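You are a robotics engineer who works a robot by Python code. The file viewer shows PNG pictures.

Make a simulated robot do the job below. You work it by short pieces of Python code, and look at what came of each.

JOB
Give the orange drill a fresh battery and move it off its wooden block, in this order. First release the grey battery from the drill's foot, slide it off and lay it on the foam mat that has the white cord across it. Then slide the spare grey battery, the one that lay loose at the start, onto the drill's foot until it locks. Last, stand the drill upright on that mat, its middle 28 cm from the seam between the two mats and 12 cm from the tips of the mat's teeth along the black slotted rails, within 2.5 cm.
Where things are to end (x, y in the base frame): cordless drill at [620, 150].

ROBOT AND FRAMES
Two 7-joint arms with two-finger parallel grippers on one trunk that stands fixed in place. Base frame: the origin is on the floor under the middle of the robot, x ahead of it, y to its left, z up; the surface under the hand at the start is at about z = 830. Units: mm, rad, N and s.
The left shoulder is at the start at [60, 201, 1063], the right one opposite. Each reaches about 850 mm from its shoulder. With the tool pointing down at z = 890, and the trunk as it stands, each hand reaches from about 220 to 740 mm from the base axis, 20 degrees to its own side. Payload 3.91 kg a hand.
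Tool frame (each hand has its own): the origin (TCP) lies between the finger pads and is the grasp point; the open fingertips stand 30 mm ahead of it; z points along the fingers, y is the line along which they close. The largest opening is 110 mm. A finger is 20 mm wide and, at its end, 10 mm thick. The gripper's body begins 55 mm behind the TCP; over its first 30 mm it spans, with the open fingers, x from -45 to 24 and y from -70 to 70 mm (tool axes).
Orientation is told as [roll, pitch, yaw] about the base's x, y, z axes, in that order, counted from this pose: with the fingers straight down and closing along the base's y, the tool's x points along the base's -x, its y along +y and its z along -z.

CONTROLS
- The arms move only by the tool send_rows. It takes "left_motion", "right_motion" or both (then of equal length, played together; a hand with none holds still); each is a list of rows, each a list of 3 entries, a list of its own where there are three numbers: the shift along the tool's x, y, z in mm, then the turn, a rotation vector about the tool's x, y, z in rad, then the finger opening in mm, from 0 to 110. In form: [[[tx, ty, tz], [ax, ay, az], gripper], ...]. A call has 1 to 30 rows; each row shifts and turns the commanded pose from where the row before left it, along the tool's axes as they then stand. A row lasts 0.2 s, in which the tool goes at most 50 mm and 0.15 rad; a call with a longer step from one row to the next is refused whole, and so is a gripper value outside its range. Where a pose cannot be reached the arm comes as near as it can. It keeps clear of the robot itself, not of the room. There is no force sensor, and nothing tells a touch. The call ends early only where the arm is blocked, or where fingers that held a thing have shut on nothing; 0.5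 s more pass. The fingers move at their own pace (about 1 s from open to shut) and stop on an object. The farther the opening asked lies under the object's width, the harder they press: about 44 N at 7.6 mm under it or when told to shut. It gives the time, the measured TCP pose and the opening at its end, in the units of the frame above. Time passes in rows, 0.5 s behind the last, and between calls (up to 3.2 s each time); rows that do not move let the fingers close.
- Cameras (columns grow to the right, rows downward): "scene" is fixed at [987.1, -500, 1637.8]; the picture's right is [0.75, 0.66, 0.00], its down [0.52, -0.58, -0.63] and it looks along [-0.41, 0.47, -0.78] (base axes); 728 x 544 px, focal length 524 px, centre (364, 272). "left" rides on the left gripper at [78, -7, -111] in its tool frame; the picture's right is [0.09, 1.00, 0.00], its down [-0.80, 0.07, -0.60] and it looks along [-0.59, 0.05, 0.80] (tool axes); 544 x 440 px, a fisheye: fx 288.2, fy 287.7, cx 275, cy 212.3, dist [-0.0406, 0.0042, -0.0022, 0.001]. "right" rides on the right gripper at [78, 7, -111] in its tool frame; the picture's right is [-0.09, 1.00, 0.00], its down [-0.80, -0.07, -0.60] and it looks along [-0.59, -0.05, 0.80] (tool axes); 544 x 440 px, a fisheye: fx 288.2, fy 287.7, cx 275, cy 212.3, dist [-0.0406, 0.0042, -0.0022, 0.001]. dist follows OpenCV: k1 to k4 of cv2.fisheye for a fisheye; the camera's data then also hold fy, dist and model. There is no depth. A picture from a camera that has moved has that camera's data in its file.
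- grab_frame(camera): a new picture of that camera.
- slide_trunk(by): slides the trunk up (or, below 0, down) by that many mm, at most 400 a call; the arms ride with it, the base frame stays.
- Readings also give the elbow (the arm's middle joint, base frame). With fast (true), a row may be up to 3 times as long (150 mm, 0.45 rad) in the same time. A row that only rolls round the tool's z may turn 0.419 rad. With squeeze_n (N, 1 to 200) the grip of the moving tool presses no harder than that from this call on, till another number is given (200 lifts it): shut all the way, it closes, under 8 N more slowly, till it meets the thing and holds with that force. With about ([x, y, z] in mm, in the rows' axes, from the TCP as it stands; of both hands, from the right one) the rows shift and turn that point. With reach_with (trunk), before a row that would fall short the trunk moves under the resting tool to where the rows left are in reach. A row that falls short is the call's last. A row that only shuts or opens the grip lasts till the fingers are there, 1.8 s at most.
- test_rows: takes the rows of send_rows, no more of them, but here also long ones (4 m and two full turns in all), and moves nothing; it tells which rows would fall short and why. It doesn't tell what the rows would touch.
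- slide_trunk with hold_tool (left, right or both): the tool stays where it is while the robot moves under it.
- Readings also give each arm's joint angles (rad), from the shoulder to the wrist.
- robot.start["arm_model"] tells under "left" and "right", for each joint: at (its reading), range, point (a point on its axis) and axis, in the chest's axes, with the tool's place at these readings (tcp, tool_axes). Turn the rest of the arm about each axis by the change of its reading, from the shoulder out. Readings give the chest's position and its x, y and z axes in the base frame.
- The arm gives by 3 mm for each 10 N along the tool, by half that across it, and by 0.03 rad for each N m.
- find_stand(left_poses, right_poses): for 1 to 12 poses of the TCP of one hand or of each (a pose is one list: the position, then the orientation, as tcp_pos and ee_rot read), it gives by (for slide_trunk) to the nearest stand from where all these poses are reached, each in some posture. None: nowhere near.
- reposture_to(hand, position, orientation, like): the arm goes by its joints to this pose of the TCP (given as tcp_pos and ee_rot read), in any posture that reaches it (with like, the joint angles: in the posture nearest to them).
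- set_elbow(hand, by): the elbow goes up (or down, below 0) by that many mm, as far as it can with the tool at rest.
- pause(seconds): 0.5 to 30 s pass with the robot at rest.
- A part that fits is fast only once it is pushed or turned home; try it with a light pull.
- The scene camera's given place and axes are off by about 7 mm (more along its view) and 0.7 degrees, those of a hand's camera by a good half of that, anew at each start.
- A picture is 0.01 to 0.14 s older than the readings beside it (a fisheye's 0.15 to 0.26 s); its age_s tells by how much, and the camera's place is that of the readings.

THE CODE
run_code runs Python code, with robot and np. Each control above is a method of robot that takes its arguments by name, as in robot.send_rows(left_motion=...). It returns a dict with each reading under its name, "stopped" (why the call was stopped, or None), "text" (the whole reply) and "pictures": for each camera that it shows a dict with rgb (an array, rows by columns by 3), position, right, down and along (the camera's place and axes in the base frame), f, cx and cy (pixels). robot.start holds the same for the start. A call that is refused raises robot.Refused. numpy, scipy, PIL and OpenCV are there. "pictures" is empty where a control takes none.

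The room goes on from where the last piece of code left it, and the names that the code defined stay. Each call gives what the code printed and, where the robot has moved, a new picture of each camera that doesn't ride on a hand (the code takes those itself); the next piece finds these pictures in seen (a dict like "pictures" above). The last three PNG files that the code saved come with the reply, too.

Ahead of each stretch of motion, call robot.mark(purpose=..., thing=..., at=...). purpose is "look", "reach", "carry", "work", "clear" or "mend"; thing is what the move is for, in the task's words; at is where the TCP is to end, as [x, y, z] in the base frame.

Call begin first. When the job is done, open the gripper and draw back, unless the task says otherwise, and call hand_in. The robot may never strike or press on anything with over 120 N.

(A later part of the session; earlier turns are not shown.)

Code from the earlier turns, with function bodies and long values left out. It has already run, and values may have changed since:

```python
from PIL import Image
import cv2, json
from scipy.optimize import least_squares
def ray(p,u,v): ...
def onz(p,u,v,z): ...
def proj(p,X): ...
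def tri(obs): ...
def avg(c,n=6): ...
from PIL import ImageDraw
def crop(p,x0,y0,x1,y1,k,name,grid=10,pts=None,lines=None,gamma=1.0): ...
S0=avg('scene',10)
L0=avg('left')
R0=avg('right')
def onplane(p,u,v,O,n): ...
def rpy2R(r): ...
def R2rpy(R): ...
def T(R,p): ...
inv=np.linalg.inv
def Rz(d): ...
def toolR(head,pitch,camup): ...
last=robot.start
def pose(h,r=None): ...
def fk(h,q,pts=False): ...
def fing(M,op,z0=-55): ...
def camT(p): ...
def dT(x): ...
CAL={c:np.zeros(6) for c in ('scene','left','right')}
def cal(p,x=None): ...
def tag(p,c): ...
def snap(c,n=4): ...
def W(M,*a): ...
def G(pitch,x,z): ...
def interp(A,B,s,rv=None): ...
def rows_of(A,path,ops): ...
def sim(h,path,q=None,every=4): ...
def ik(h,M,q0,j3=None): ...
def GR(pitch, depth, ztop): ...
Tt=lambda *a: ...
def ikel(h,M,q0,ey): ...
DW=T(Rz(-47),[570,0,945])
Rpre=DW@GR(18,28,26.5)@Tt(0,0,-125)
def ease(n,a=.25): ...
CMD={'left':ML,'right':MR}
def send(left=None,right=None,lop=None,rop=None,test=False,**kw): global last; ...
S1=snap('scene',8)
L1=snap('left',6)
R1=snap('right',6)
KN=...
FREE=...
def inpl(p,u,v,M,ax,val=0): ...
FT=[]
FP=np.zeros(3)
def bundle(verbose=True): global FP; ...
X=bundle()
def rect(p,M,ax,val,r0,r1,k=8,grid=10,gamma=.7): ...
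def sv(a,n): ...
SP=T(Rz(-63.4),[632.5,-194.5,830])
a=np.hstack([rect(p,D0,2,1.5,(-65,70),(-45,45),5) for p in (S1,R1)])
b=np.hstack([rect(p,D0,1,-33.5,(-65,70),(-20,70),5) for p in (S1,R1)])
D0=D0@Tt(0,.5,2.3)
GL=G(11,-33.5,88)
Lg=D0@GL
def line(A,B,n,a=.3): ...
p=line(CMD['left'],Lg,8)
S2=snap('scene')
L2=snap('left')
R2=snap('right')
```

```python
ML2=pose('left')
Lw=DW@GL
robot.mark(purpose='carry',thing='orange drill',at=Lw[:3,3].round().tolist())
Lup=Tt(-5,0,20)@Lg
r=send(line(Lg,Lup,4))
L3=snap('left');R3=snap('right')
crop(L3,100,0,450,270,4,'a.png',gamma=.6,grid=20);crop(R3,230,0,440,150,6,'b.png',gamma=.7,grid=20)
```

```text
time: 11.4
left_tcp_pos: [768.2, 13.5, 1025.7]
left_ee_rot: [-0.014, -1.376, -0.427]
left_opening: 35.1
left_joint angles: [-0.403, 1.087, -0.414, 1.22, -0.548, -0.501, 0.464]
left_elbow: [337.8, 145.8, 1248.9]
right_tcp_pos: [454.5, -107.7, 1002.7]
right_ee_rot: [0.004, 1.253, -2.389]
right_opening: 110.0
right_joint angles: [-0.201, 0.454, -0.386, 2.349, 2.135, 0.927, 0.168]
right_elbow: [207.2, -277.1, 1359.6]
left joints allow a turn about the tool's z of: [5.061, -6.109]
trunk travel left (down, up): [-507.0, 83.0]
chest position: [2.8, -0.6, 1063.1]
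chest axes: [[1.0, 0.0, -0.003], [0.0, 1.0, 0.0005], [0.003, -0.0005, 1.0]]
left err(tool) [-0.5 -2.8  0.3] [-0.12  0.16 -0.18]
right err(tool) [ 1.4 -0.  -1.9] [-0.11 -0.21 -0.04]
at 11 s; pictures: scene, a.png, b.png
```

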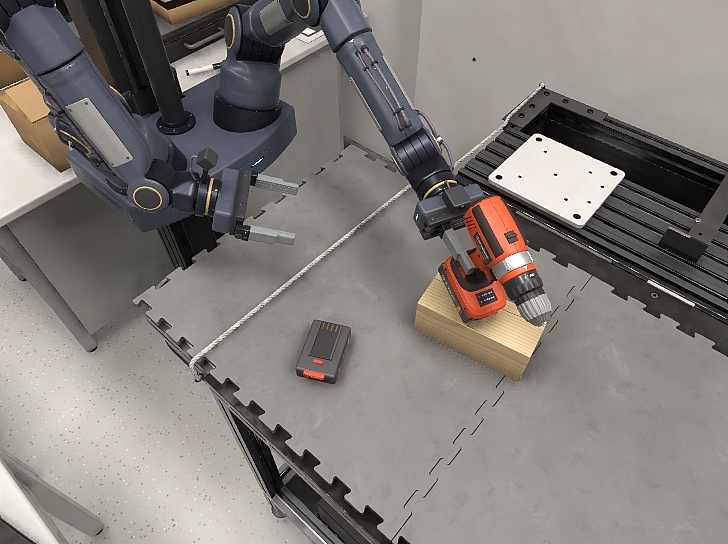

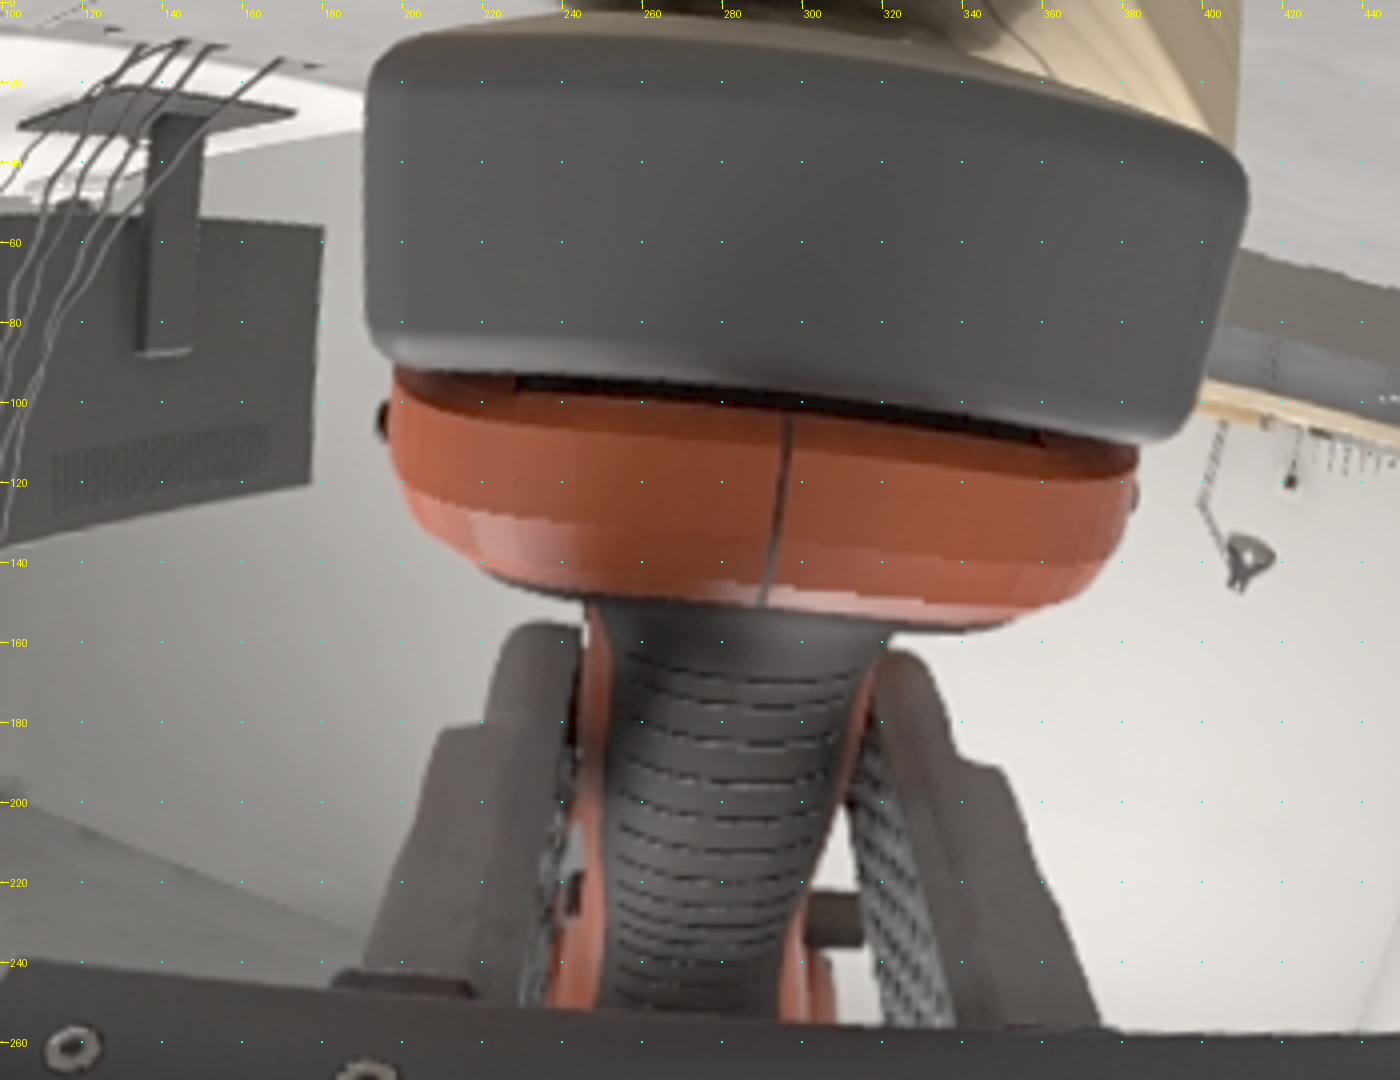

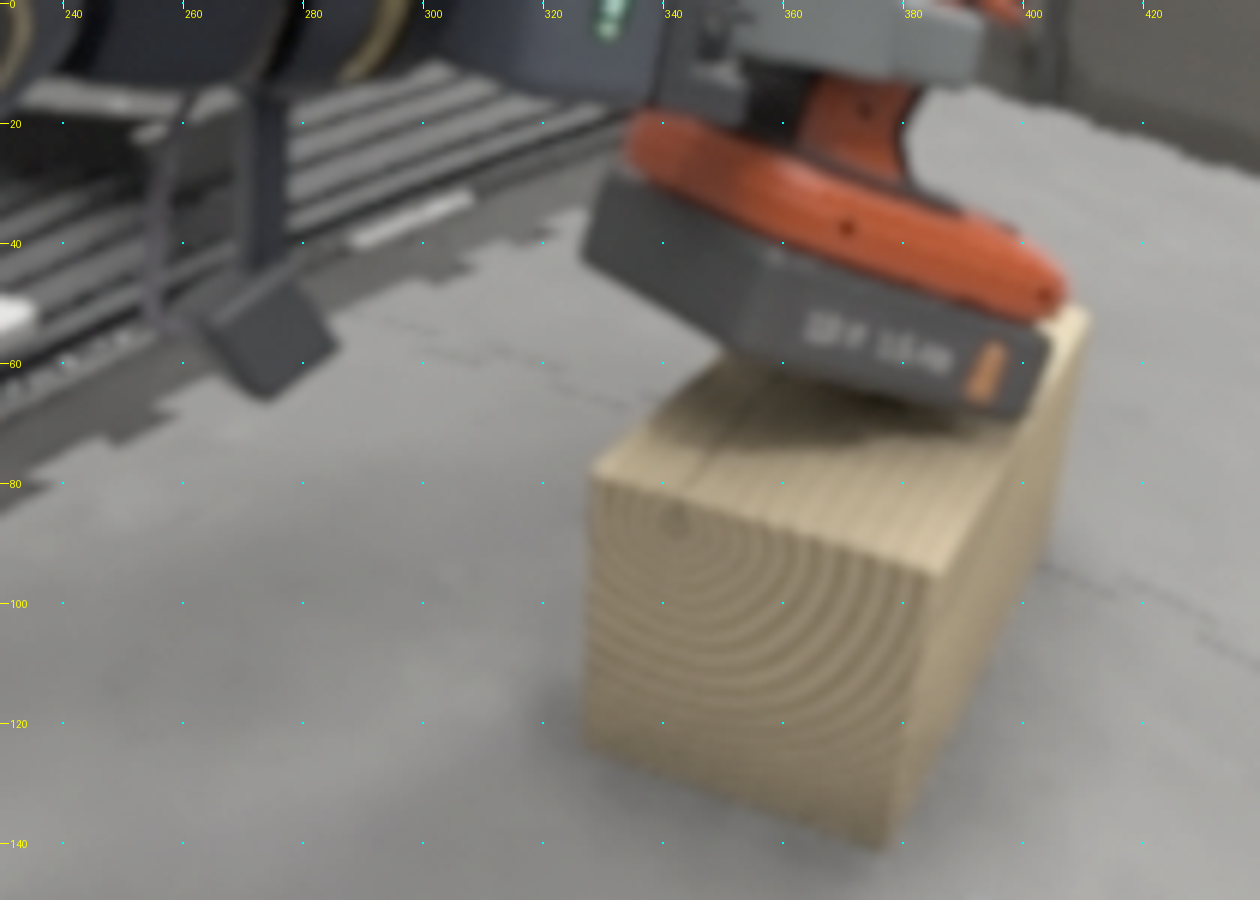

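```python
S3=snap('scene')
# drill features in the drill frame
DF={k:W(inv(D0),*x) for k,x in zip(['sR','sF','sH','sH2','logo'],X[14:19])}
DF['seamB']=W(inv(D0),*tri([(cal(L1),277.3,71),(cal(L2),295.7,72.5)])[0]);DF['seamT']=W(inv(D0),*tri([(cal(L1),275,94.5),(cal(L2),290.7,118)])[0])
print(DF)
for x in (-48,-50,-52): print(x,[inpl(L2,*uv,D0,0,x) for uv in [(203.3,45),(387,48),(238,65),(349,77),(295.7,70),(295.7,72.5),(290.7,118)]])
print([inpl(L2,*uv,D0,0,-35) for uv in [(200.5,87.5),(376.5,104)]])
def fitpose(M0,obs,sig=(20,20,20,.3,.3,.3)):
    cs={id(p):cal(p) for p,_,_ in obs}
    f=lambda x:np.r_[np.concatenate([proj(cs[id(p)],W(M0@dT(x),*l))[0]-uv for p,l,uv in obs]),x/sig*.5]
    s=least_squares(f,np.zeros(6),x_scale='jac');print('fit',s.x[:3].round(1),np.degrees(s.x[3:]).round(2),s.fun[:-6].round(1));return M0@dT(s.x)
DF['seamB']=inpl(L2,295.7,72.5,D0,0,-50);DF['seamT']=inpl(L2,290.7,118,D0,0,-46)
D3=fitpose(D0,[(R3,DF['sR'],(370.7,37.5)),(R3,DF['sF'],(403.7,48.7)),(R3,DF['sH'],(373.7,17.7)),(R3,DF['logo'],(394,62)),(L3,DF['sR'],(195.3,104.7)),(L3,DF['seamB'],(296.5,105))],(50,3,50,.02,1,.02))
print(D3, 'front edge',W(D3,47,0,3))
print('handle rear',[inpl(R1,*uv,D0,1,7) for uv in [(358.5,2),(356,15),(354,28),(351,32)]],'foot rear',inpl(R1,341,38,D0,1,24))
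GL2=T(toolR(0,3,True),[12,0,84])
Rg=DW@GR(18,28,27.5)
for sg in (1,-1):
    A=D0@Tt(-130,0,0)@GL;Bq=D0@Tt(-150,0,0)@GL2
    pl=[A]+[A@T(Rz(sg*60*i),[0,0,0]) for i in (1,2)]+[Bq,D0@Tt(-28,0,0)@GL2,DW@GL2,DW@GL2,DW@GL2,DW@GL2,T(Rz(-35),[620,150,832])@GL2]
    pr=[Rpre]*6+[Rg,DW@Tt(115,0,0)@GR(18,28,27.5),Rpre,Rpre]
    send(pl,pr,lop=[60]*4+[35]*6,test=True)
```

```text
{'sR': array([-34.899, -36.535,  37.934]), 'sF': array([ 35.334, -35.582,  36.824]), 'sH': array([-23.038, -16.949,  64.664]), 'sH2': array([-15.94 , -16.952, 121.667]), 'logo': array([ 27.735, -34.658,  11.31 ]), 'seamB': array([-26.975,   1.337,  26.736]), 'seamT': array([-37.605,   0.491,  46.705])}
-48 [array([-48. , -35.8,  18.8]), array([-48. ,  34.1,  11.1]), array([-48. , -22.1,  26.6]), array([-48. ,  19.7,  26.6]), array([-48. ,  -0.8,  26.9]), array([-48. ,  -0.7,  27.8]), array([-48. ,  -0.8,  45.7])]
-50 [array([-50. , -35.4,  19. ]), array([-50. ,  33.3,  11.5]), array([-50. , -21.9,  26.7]), array([-50. ,  19.2,  26.7]), array([-50. ,  -0.9,  27. ]), array([-50. ,  -0.9,  27.9]), array([-50. ,  -1. ,  45.4])]
-52 [array([-52. , -34.9,  19.3]), array([-52. ,  32.4,  11.9]), array([-52. , -21.7,  26.8]), array([-52. ,  18.6,  26.8]), array([-52. ,  -1.1,  27.1]), array([-52.,  -1.,  28.]), array([-52. ,  -1.2,  45.2])]
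[array([-35. , -38.6,  36. ]), array([-35. ,  37.6,  35.5])]
fit [-31.5  -2.3  18.7] [ 2.49 18.43 -1.39] [-0.6 -0.4 -0.1  0.2  0.5 -0.1 -0.5 -0.3  0.3  0.3 -0.4 -0.4]
[[  0.849   0.456   0.265 774.876]
 [ -0.422   0.889  -0.177  13.302]
 [ -0.317   0.039   0.948 936.033]
 [  0.      0.      0.      1.   ]] front edge [815.597  -7.069 923.997]
handle rear [array([-35.6,   7. , 102.6]), array([-39.3,   7. ,  81.7]), array([-42.1,   7. ,  60.6]), array([-47.2,   7. ,  54.4])] foot rear [-52.4  24.   39.1]
every row is in reach
every row is in reach
at 11 s; pictures: scene
```

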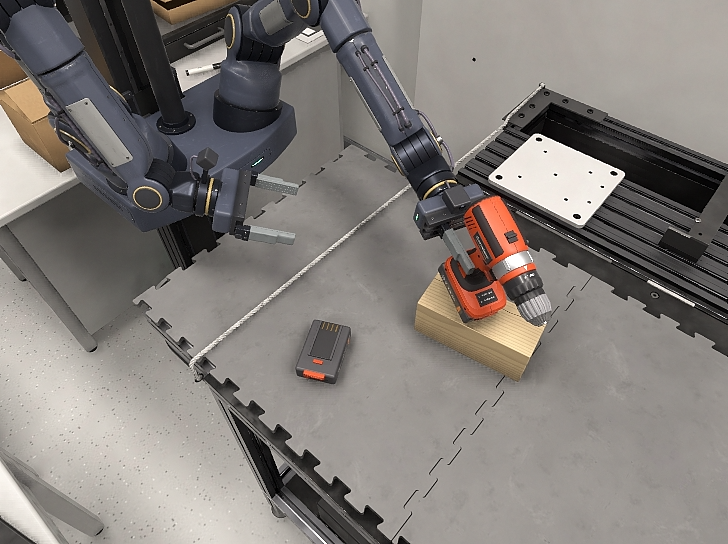

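```python
ML3=pose('left')
A=inv(ML2)@D0;Bm=inv(ML3)@D3
# pivot in drill frame (x,z)
piv=np.linalg.lstsq((A-Bm)[[0,2]][:,[0,2]],-(A-Bm)[[0,2],3],rcond=None)[0];print('pivot',piv)
q=np.array(last['left_joint angles']);q[6]-=np.pi
for M in (D0@Tt(-140,0,0)@GL2,D0@Tt(-35,0,0)@GL2,DW@GL2,T(Rz(-35),[620,150,832])@GL2): print([ikel('left',M,q,ey).round(2) for ey in (170,260)])
e=np.array([47,3.]);v=piv-e
def arc(a): a=np.radians(a);return np.array([v[0]*np.cos(a)+v[1]*np.sin(a),-v[0]*np.sin(a)+v[1]*np.cos(a)])
print([(arc(a)-arc(18.4)).round(1) for a in (18.4,12,6,0)])
```

```text
pivot [-16.904  80.142]
[array([-0.36,  1.  , -0.4 ,  1.62, -0.4 , -0.95, -2.93]), array([-0.03,  0.95,  0.07,  1.62, -0.43, -0.82, -3.29])]
[array([-0.25,  1.19, -0.21,  1.13, -0.45, -0.64, -2.94]), array([ 0.07,  1.22,  0.41,  1.13, -0.47, -0.49, -3.49])]
[array([-0.47,  0.85, -0.44,  1.88, -0.75, -1.11, -2.81]), array([-0.1 ,  0.79,  0.04,  1.88, -0.81, -0.9 , -3.06])]
[array([-0.25,  1.19, -0.71,  1.71, -0.65, -1.43, -2.71]), array([ 0.01,  1.05, -0.33,  1.71, -0.83, -1.24, -2.93])]
[array([0., 0.]), array([-10.2,  -4.6]), array([-19.2, -10. ]), array([-27.6, -16.2])]
at 11 s; pictures: none, as the robot has not moved
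```

```python
fw=D0[:3,0];p=[]
for s in ease(6):
    d=arc(18.4*(1-s))-arc(18.4);p.append(Tt(*(fw*d[0]+[0,0,d[1]*19.5/16.2]))@Lup)
robot.mark(purpose='mend',thing='orange drill',at=p[-1][:3,3].round().tolist())
r=send(p)
L4=snap('left');R4=snap('right')
crop(L4,100,0,450,270,3,'a.png',gamma=.6,grid=20);crop(R4,280,0,440,150,7,'b.png',gamma=.7,grid=10)
```

```text
time: 12.9
left_tcp_pos: [744.1, 26.5, 1007.6]
left_ee_rot: [-0.012, -1.385, -0.432]
left_opening: 35.1
left_joint angles: [-0.41, 1.07, -0.44, 1.349, -0.483, -0.616, 0.394]
left_elbow: [331.4, 145.7, 1259.2]
right_tcp_pos: [454.6, -107.7, 1002.6]
right_ee_rot: [0.004, 1.253, -2.388]
right_opening: 110.0
right_joint angles: [-0.201, 0.456, -0.386, 2.347, 2.135, 0.927, 0.169]
right_elbow: [203.2, -277.0, 1358.0]
left joints allow a turn about the tool's z of: [4.887, -5.934]
trunk travel left (down, up): [-507.0, 83.0]
chest position: [2.2, -0.5, 1063.1]
chest axes: [[1.0, 0.0, -0.0024], [0.0, 1.0, 0.0004], [0.0024, -0.0004, 1.0]]
left err(tool) [-1.9 -1.4  0.3] [ 0.05 -0.36 -0.12]
right err(tool) [ 1.3  0.1 -1.8] [-0.06 -0.21 -0.06]
at 13 s; pictures: scene, a.png, b.png
```

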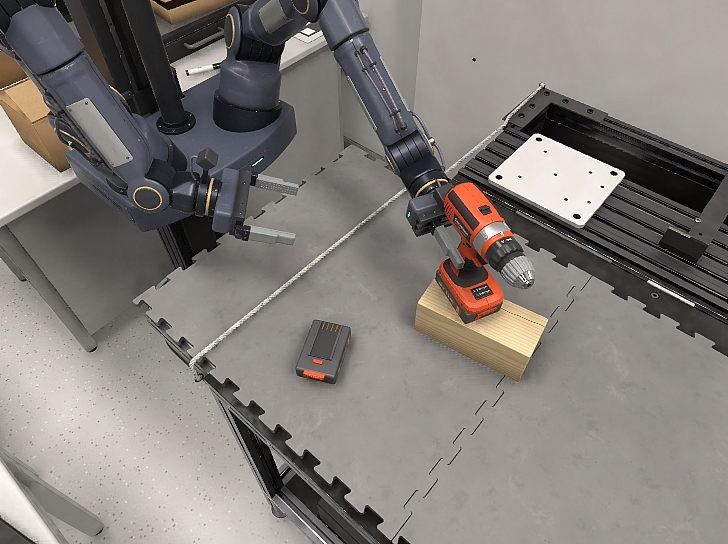

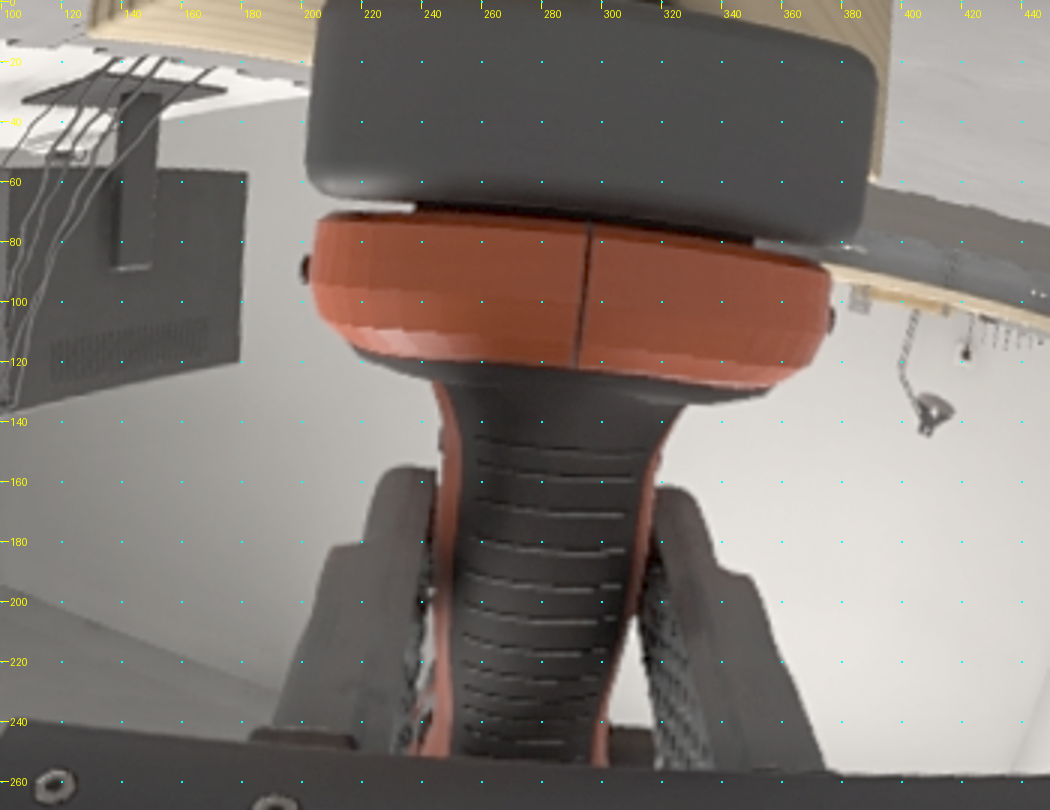

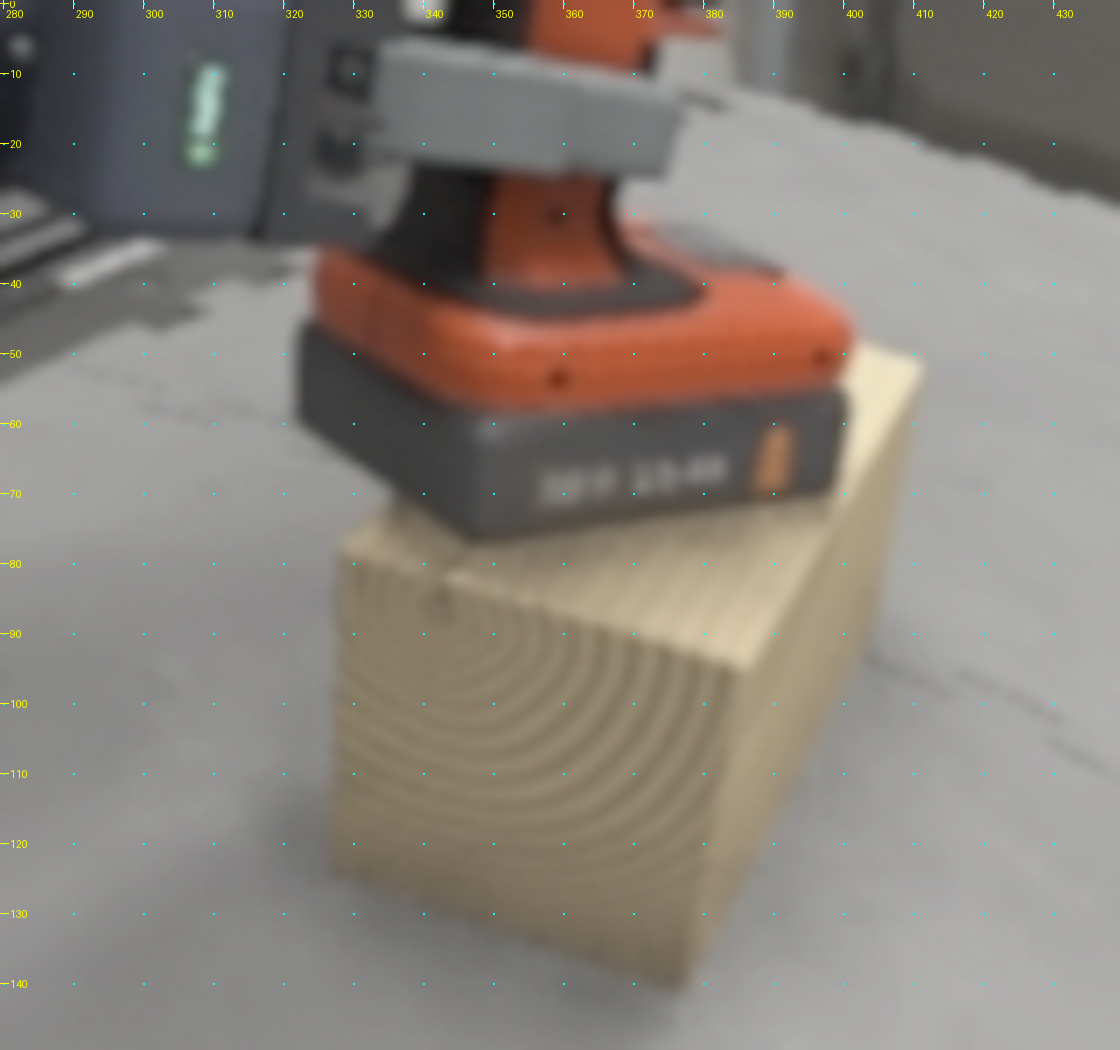

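```python
A=Tt(*(fw*-2.5+[0,0,-1.8]))@CMD['left']
D1=A@inv(GL);D1[2,3]=D0[2,3]
Gq=D1@GL2
n=26;p=[]
back=Tt(*(-62*fw))@A
B0=T(Gq[:3,:3]@Rz(180),back[:3,3]+[0,0,-1])
p+=[A,A]+[interp(A,back,s) for s in (.15,.5,.85)]
roll=np.r_[6,np.linspace(6,174,9)[1:]]
p+=[back@T(Rz(a),[0,0,0]) for a in roll]
end=Gq@Tt(0,0,-30)
p+=[interp(p[-1],end,s) for s in (.1,.3,.55,.8,.95,1)]
for i,s in zip(range(-6,0),(.6,1,1,1,1,1)): p[i][:3,:3]=interp(p[-7],end,s)[:3,:3]
lop=[0]+[56]*(len(p)-1)
print([round(np.linalg.norm(x[1]),2) for x in rows_of(CMD['left'],p,lop)])
send(p,lop=lop,test=True)
robot.mark(purpose='mend',thing='orange drill',at=Gq[:3,3].round().tolist())
r=send(p,lop=lop)
S5=snap('scene');L5=snap('left');R5=snap('right')
crop(L5,0,0,544,300,2,'a.png',gamma=.6,grid=20);crop(R5,270,0,430,110,8,'b.png',gamma=.6,grid=10);crop(S5,380,130,560,340,5,'c.png',grid=20,gamma=.8)
```

```text
[np.float64(0.0), np.float64(0.0), np.float64(0.0), np.float64(0.0), np.float64(0.0), np.float64(0.1), np.float64(0.37), np.float64(0.37), np.float64(0.37), np.float64(0.37), np.float64(0.37), np.float64(0.37), np.float64(0.37), np.float64(0.37), np.float64(0.1), np.float64(0.07), np.float64(0.0), np.float64(0.0), np.float64(0.0), np.float64(0.0)]
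every row is in reach
time: 17.8
left_tcp_pos: [756.0, 19.6, 1004.5]
left_ee_rot: [-0.01, 1.52, 2.687]
left_opening: 56.1
left_joint angles: [-0.763, 1.745, -1.564, 1.293, -0.035, -0.942, -1.819]
left_elbow: [300.6, -36.2, 1086.9]
right_tcp_pos: [454.3, -108.0, 1002.7]
right_ee_rot: [0.004, 1.253, -2.389]
right_opening: 110.0
right_joint angles: [-0.201, 0.454, -0.386, 2.347, 2.133, 0.925, 0.171]
right_elbow: [204.0, -275.6, 1357.6]
left joints allow a turn about the tool's z of: [1.571, -6.283]
trunk travel left (down, up): [-507.0, 83.0]
chest position: [2.3, -0.4, 1062.7]
chest axes: [[1.0, 0.0, -0.0022], [0.0, 1.0, 0.0008], [0.0022, -0.0008, 1.0]]
left err(tool) [1.7 2.6 1.2] [-0.07  0.09  0.03]
right err(tool) [ 1.3  0.1 -2.3] [-0.11 -0.21 -0.04]
at 18 s; pictures: scene, a.png, b.png, c.png
```

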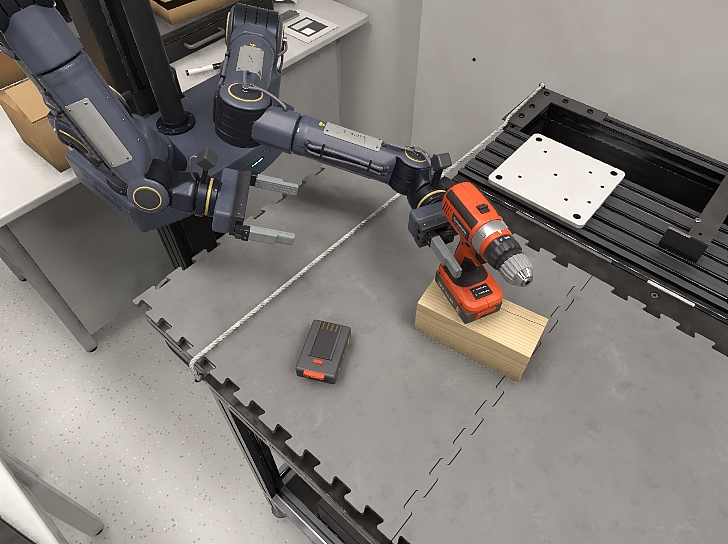

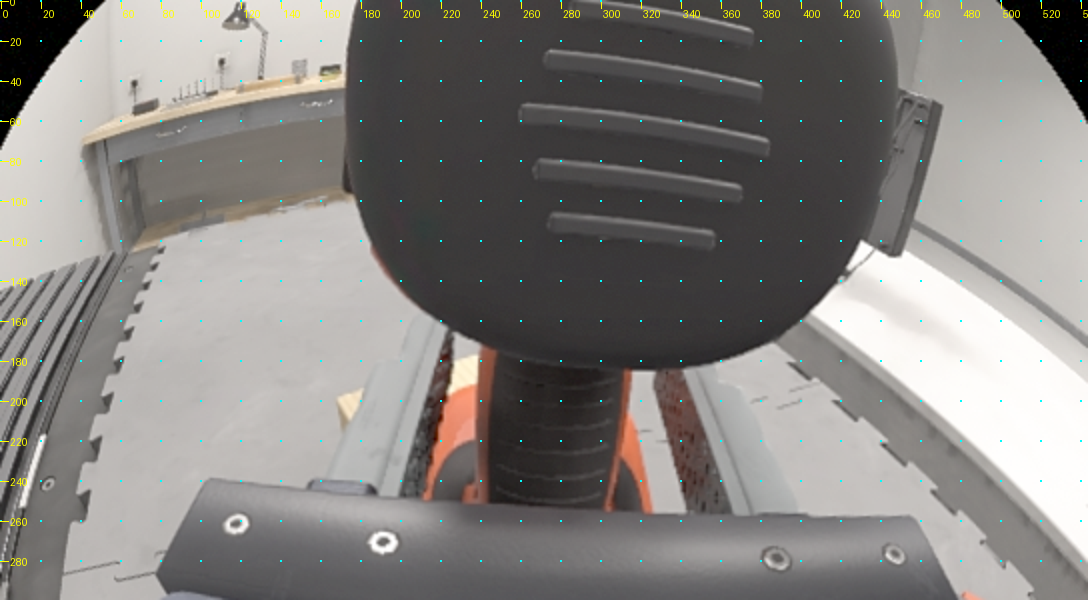

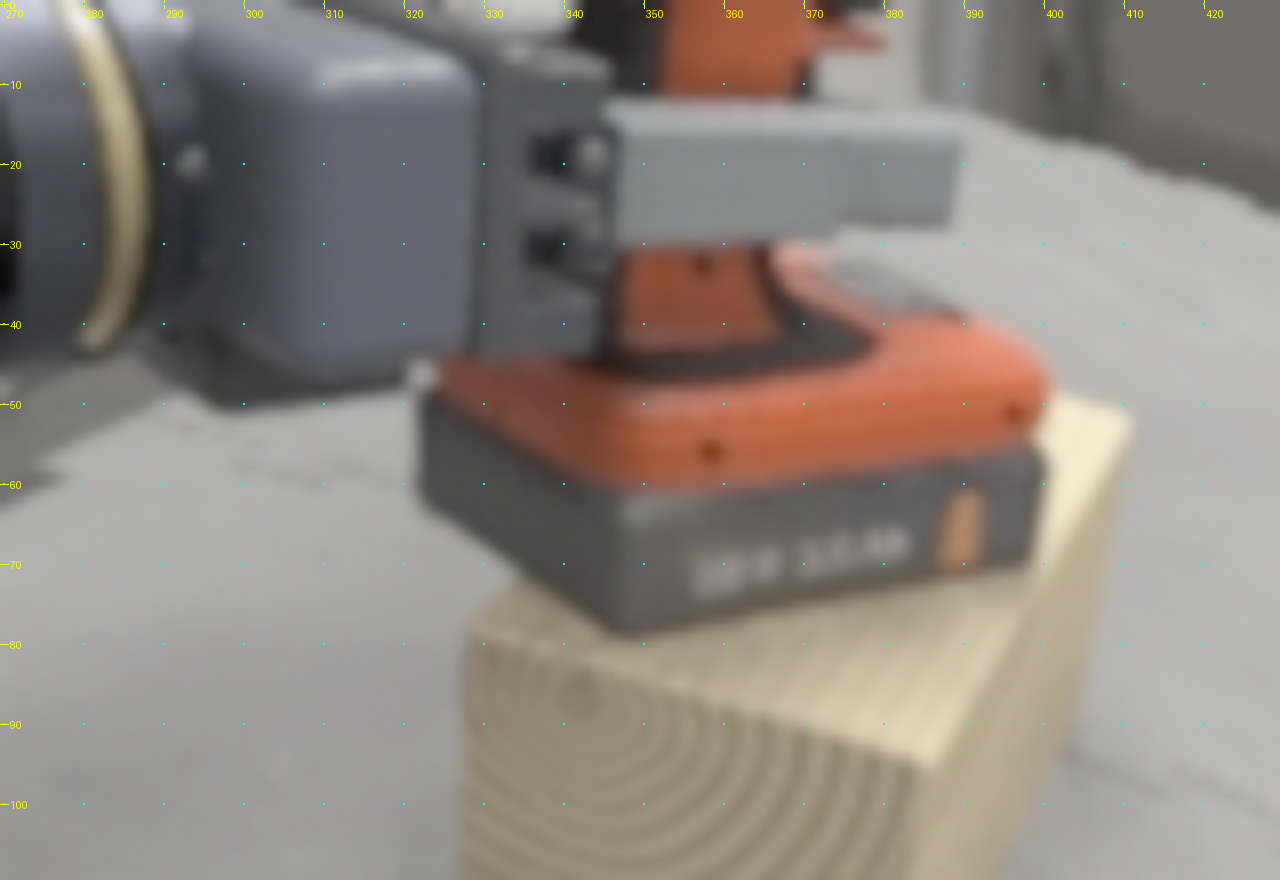

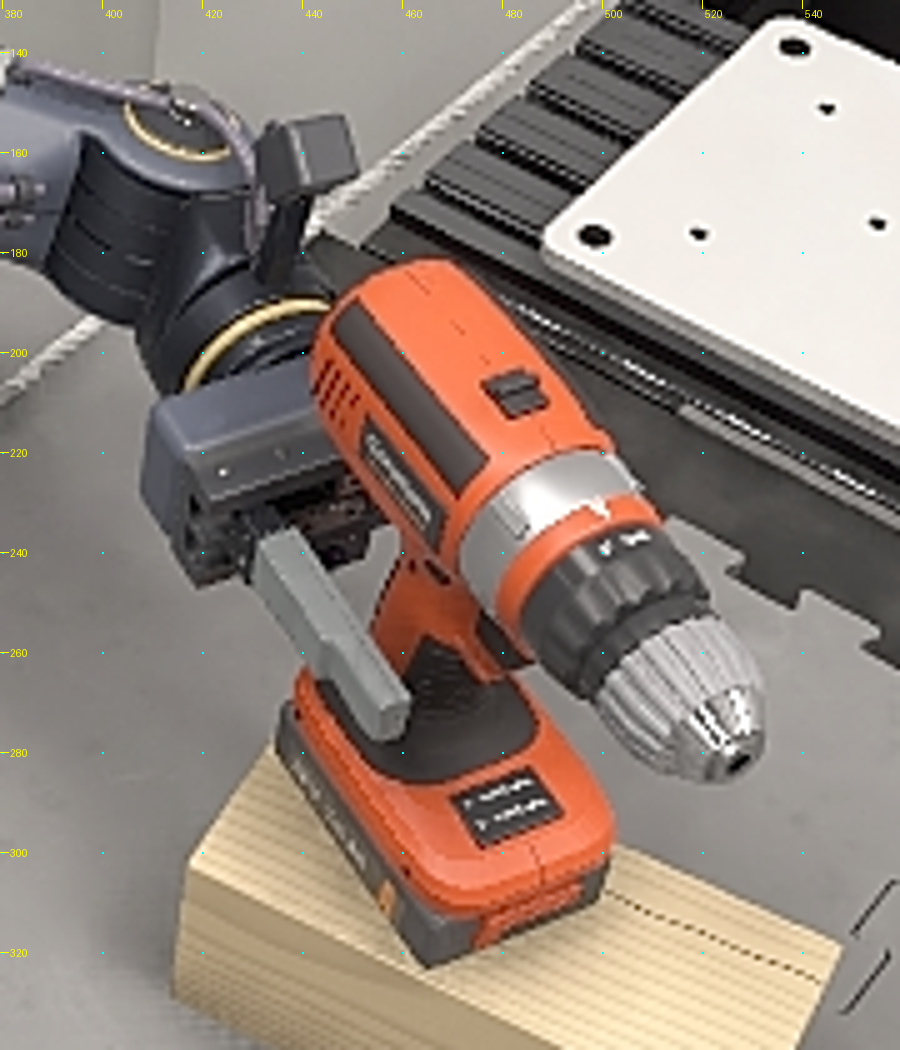

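```python
robot.mark(purpose='mend',thing='orange drill',at=CMD['left'][:3,3].round().tolist())
last=robot.set_elbow(hand='left',by=140);print(last['text'])
S5=snap('scene');L5=snap('left');R5=snap('right')
crop(L5,100,0,460,270,4,'a.png',gamma=.6,grid=20);crop(R5,310,10,410,90,12,'b.png',gamma=.6,grid=10);crop(S5,425,235,540,330,10,'c.png',grid=10,gamma=.8)
```

```text
time: 19.6
left_tcp_pos: [756.3, 20.1, 1004.3]
left_ee_rot: [-0.021, 1.52, 2.678]
left_opening: 56.1
left_joint angles: [-0.525, 1.232, -0.7, 1.293, -0.325, -0.826, -2.609]
left_elbow: [337.9, 92.8, 1222.3]
right_tcp_pos: [454.4, -108.0, 1002.6]
right_ee_rot: [0.004, 1.253, -2.389]
right_opening: 110.0
right_joint angles: [-0.201, 0.454, -0.386, 2.347, 2.133, 0.925, 0.171]
right_elbow: [204.0, -275.6, 1357.6]
trunk travel left (down, up): [-507.0, 83.0]
chest position: [2.4, -0.1, 1062.4]
chest axes: [[1.0, -0.0001, -0.0023], [0.0001, 1.0, 0.0006], [0.0023, -0.0006, 1.0]]
at 20 s; pictures: scene, a.png, b.png, c.png
```

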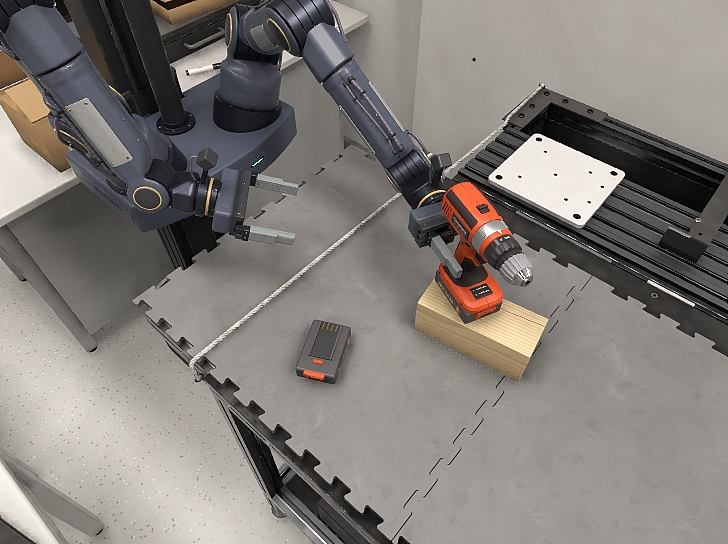

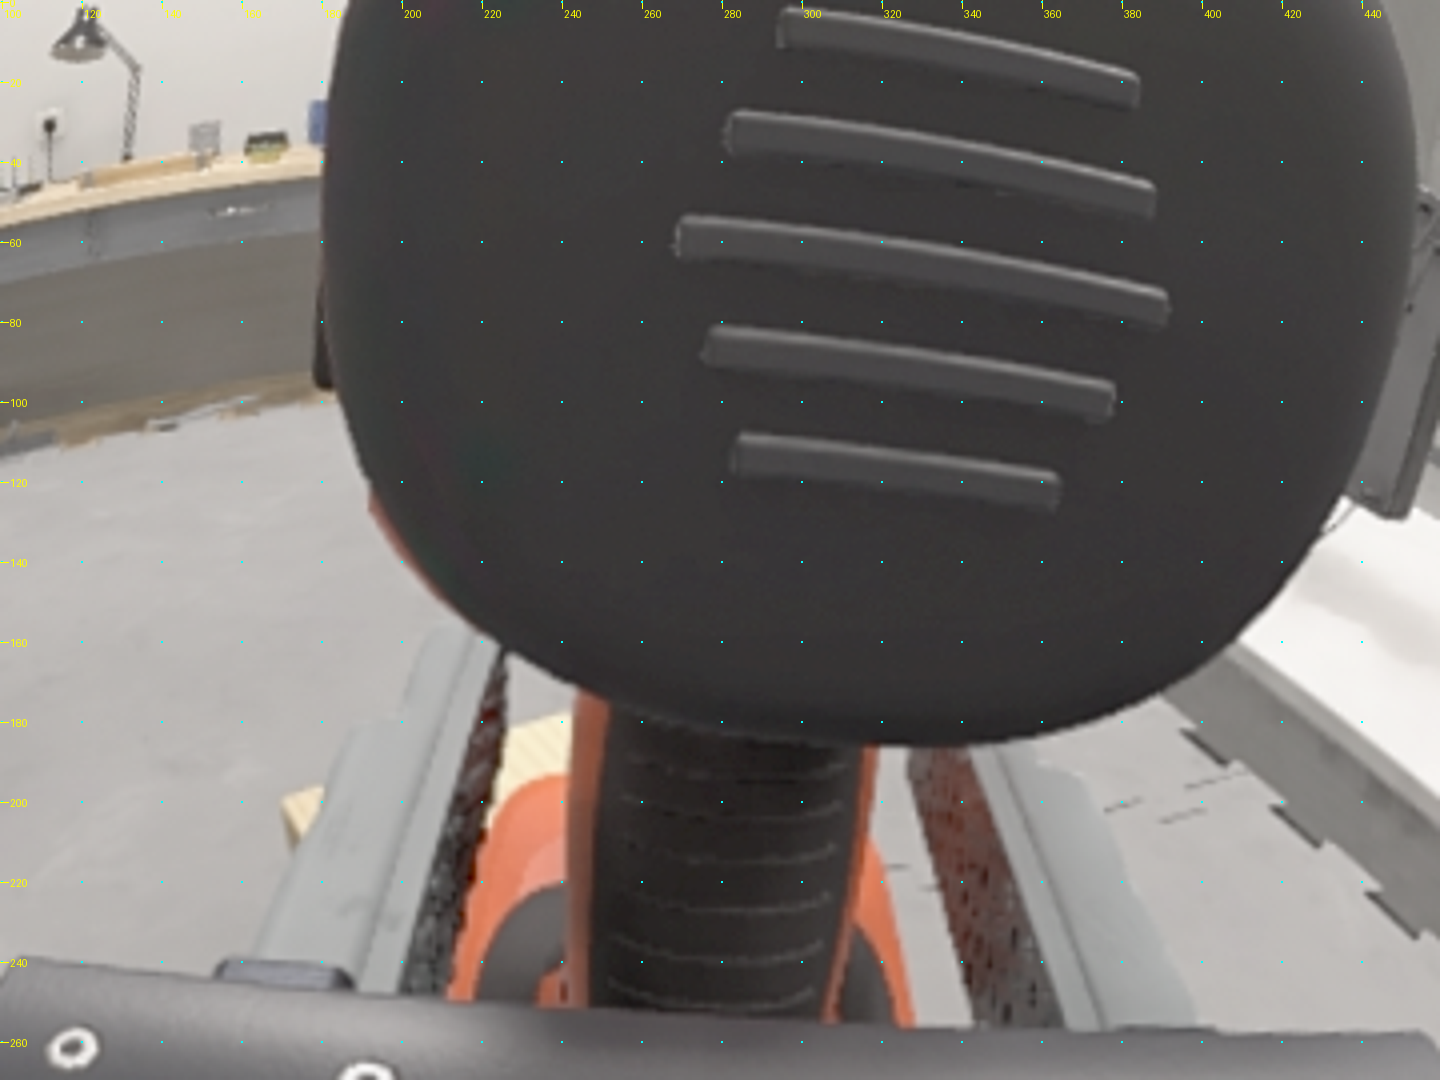

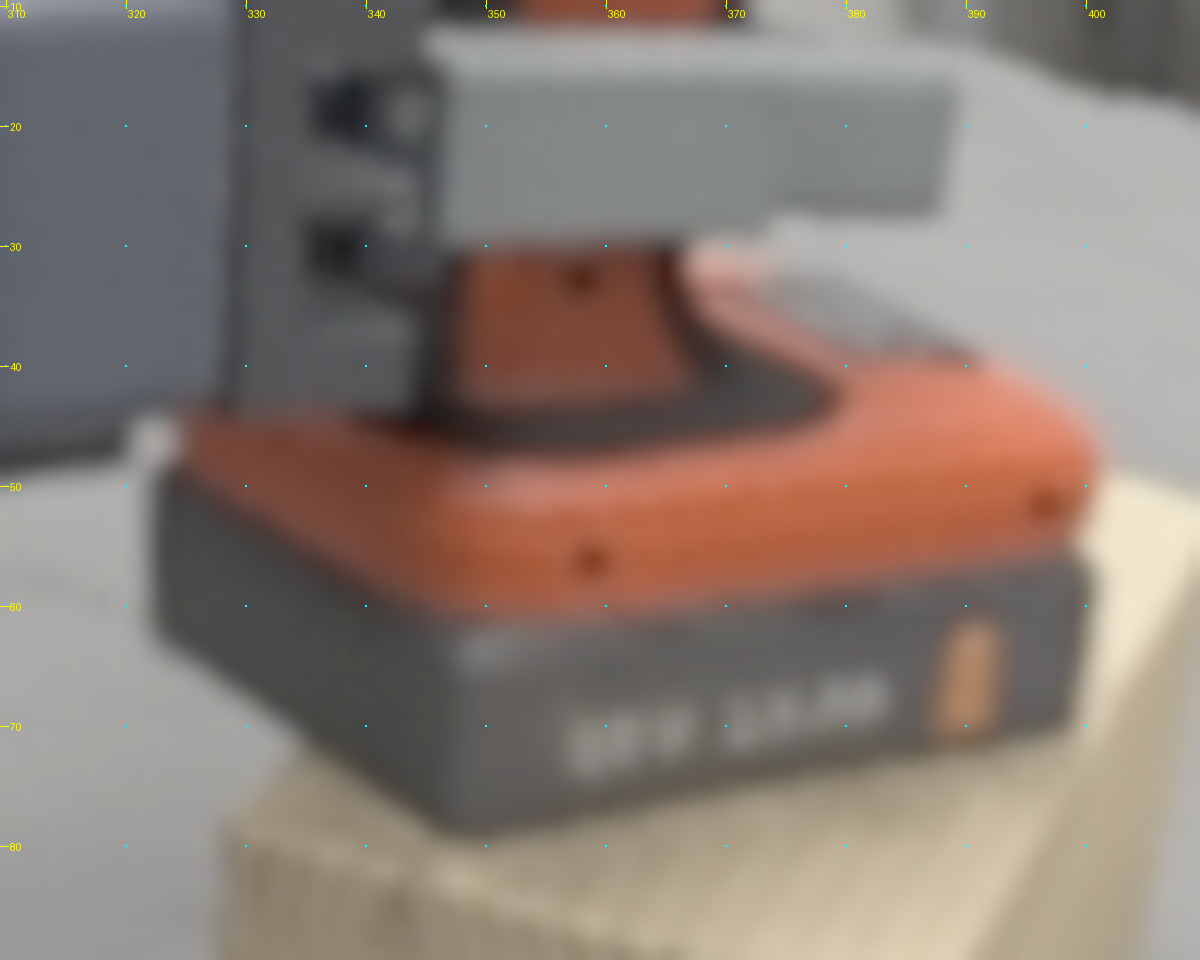

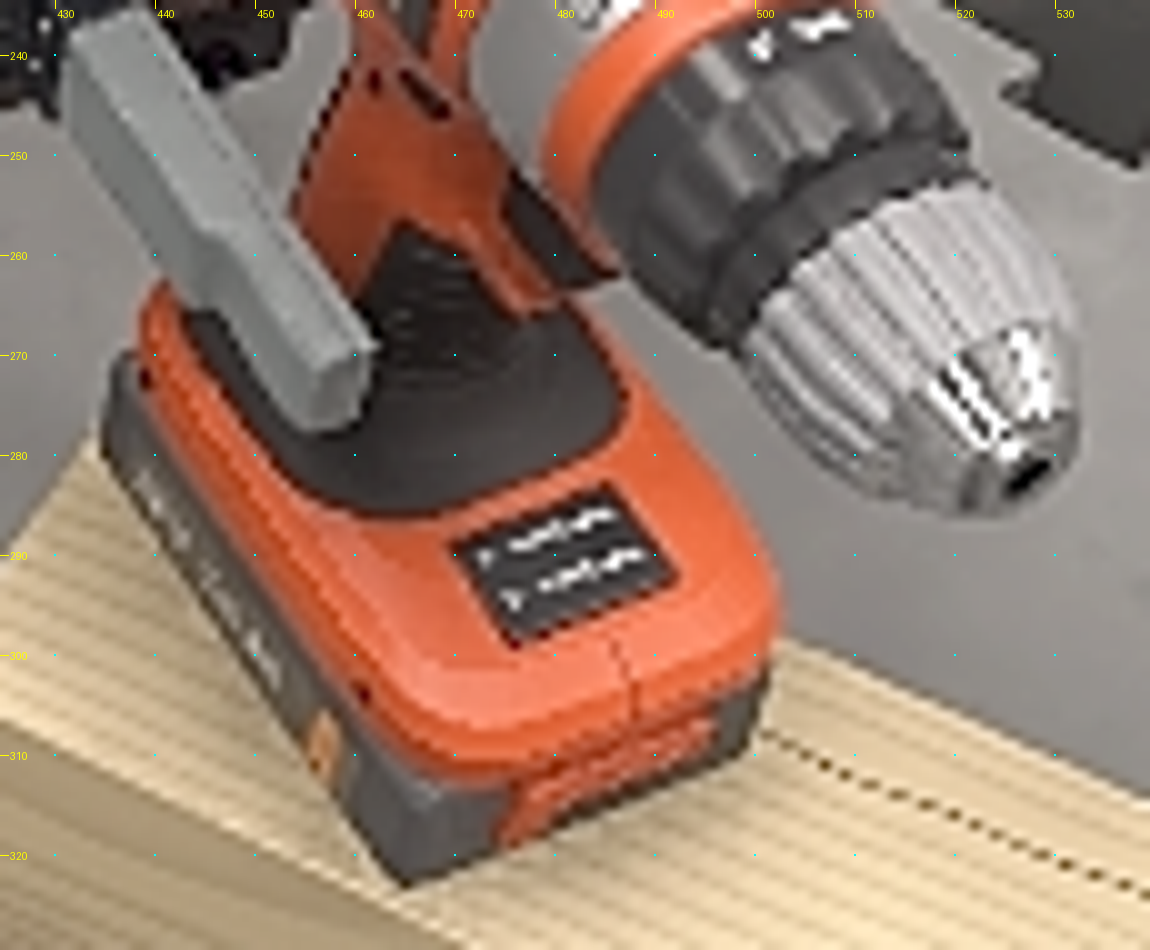

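```python
DF['tip']=inpl(S0,544,299.5,D0,1,0);DF['label']=inpl(S0,494,306.3,D0,1,0);DF['Y']=inpl(S0,515.5,247,D0,1,0)
print(DF)
D5=fitpose(D1,[(R5,DF['sR'],(358.8,56.2)),(R5,DF['sF'],(396.6,51.5)),(R5,DF['sH'],(358,32.6)),(R5,DF['logo'],(390.2,66.5)),(S5,DF['sR'],(439,272.3)),(S5,DF['sF'],(460.8,303.8)),(S5,DF['sH2'],(462,242.5)),(S5,DF['logo'],(456.6,309.2)),(S5,DF['tip'],(527.3,282)),(S5,DF['label'],(480.8,291)),(S5,DF['Y'],(499.7,231))],(20,20,.5,.003,.003,.2))
ML5=pose('left');print(inv(D5)@ML5)
print([inpl(L5,*uv,D5,0,-18) for uv in [(241,210),(315.5,216)]],[inpl(L5,*uv,D5,0,-79) for uv in [(268.5,58),(391.5,77)]],[inpl(L5,*uv,D5,2,42) for uv in [(212,246),(328,254)]])
```

```text
{'sR': array([-34.899, -36.535,  37.934]), 'sF': array([ 35.334, -35.582,  36.824]), 'sH': array([-23.038, -16.949,  64.664]), 'sH2': array([-15.94 , -16.952, 121.667]), 'logo': array([ 27.735, -34.658,  11.31 ]), 'seamB': array([-50. ,  -0.9,  27.9]), 'seamT': array([-46. ,  -0.6,  45.9]), 'tip': array([111.7,   0. , 166.8]), 'label': array([33.6,  0. , 49.9]), 'Y': array([ 36.7,   0. , 191.9])}
fit [ 0.2 -0.5 -0.5] [0.03 0.1  0.07] [ 0.2 -0.5 -0.   0.1  0.2 -0.1  0.1  0.2  0.  -0.2 -0.   0.   0.2  0.2  0.1 -0.  -0.3 -0.5  0.  -0.1  0.1 -0.1]
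[[  0.049  -0.      0.999 -16.956]
 [ -0.001  -1.     -0.     -1.453]
 [  0.999  -0.001  -0.049  87.495]
 [  0.      0.      0.      1.   ]]
[array([-18. ,  15.2,  80. ]), array([-18. , -21.5,  79.3])] [array([-79. ,   7.4, 161.3]), array([-79. , -13.8, 161.3])] [array([-7.5, 33.3, 42. ]), array([ -8.6, -37.5,  42. ])]
at 20 s; pictures: none, as the robot has not moved
```

```python
def corr(h,Mt): return Mt@inv(pose(h))@CMD[h]
tgt=corr('left',D5@T(toolR(0,3,True),[12,-2.3,83]))
robot.mark(purpose='reach',thing='orange drill',at=tgt[:3,3].round().tolist())
p=[interp(CMD['left'],tgt,s) for s in (.25,.6,.85,.96,1)]
r=send(p+[tgt,tgt],lop=[54,52,50,48,46,46,0])
S6=snap('scene');L6=snap('left');R6=snap('right');ML6=pose('left')
robot.mark(purpose='carry',thing='orange drill',at=(DW@GL2)[:3,3].round().tolist())
r=send(line(tgt,Tt(-5,0,20)@tgt,4))
S7=snap('scene');L7=snap('left');R7=snap('right')
sv(np.hstack([L6['rgb'],L7['rgb']]),'a.png');crop(R6,290,0,420,100,8,'b.png',gamma=.6);crop(R7,290,0,420,100,8,'c.png',gamma=.6)
```

```text
time: 21.4
left_tcp_pos: [780.9, 6.9, 998.7]
left_ee_rot: [0.016, 1.515, 2.714]
left_opening: 35.3
left_joint angles: [-0.492, 1.297, -0.691, 1.141, -0.337, -0.74, -2.571]
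left_elbow: [348.4, 88.3, 1201.1]
right_tcp_pos: [454.2, -107.8, 1002.7]
right_ee_rot: [0.004, 1.253, -2.388]
right_opening: 110.0
right_joint angles: [-0.201, 0.454, -0.386, 2.347, 2.133, 0.925, 0.171]
right_elbow: [204.0, -275.6, 1357.6]
left joints allow a turn about the tool's z of: [1.571, -6.283]
trunk travel left (down, up): [-507.0, 83.0]
chest position: [2.1, -0.0, 1062.5]
chest axes: [[1.0, 0.0, -0.002], [0.0, 1.0, 0.0005], [0.002, -0.0005, 1.0]]
left err(tool) [0.4 2.5 0.3] [-0.04 -0.01 -0.01]
right err(tool) [ 1.3 -0.1 -2.2] [-0.06 -0.21 -0.06]
time: 22.8
left_tcp_pos: [776.5, 9.0, 1018.6]
left_ee_rot: [0.06, 1.517, 2.757]
left_opening: 36.8
left_joint angles: [-0.517, 1.25, -0.696, 1.176, -0.354, -0.731, -2.559]
left_elbow: [337.7, 86.1, 1218.2]
right_tcp_pos: [454.4, -107.8, 1002.6]
right_ee_rot: [0.004, 1.253, -2.389]
right_opening: 110.0
right_joint angles: [-0.201, 0.454, -0.386, 2.347, 2.133, 0.925, 0.171]
right_elbow: [204.0, -275.6, 1357.6]
left joints allow a turn about the tool's z of: [1.745, -6.283]
trunk travel left (down, up): [-507.0, 83.0]
chest position: [2.4, -0.1, 1062.5]
chest axes: [[1.0, 0.0, -0.0023], [0.0, 1.0, 0.0006], [0.0023, -0.0006, 1.0]]
left err(tool) [ 0.3  0.4 -0. ] [-0.1   0.11 -0.14]
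right err(tool) [ 1.2  0.  -2. ] [-0.11 -0.21 -0.04]
at 23 s; pictures: scene, a.png, b.png, c.png
```

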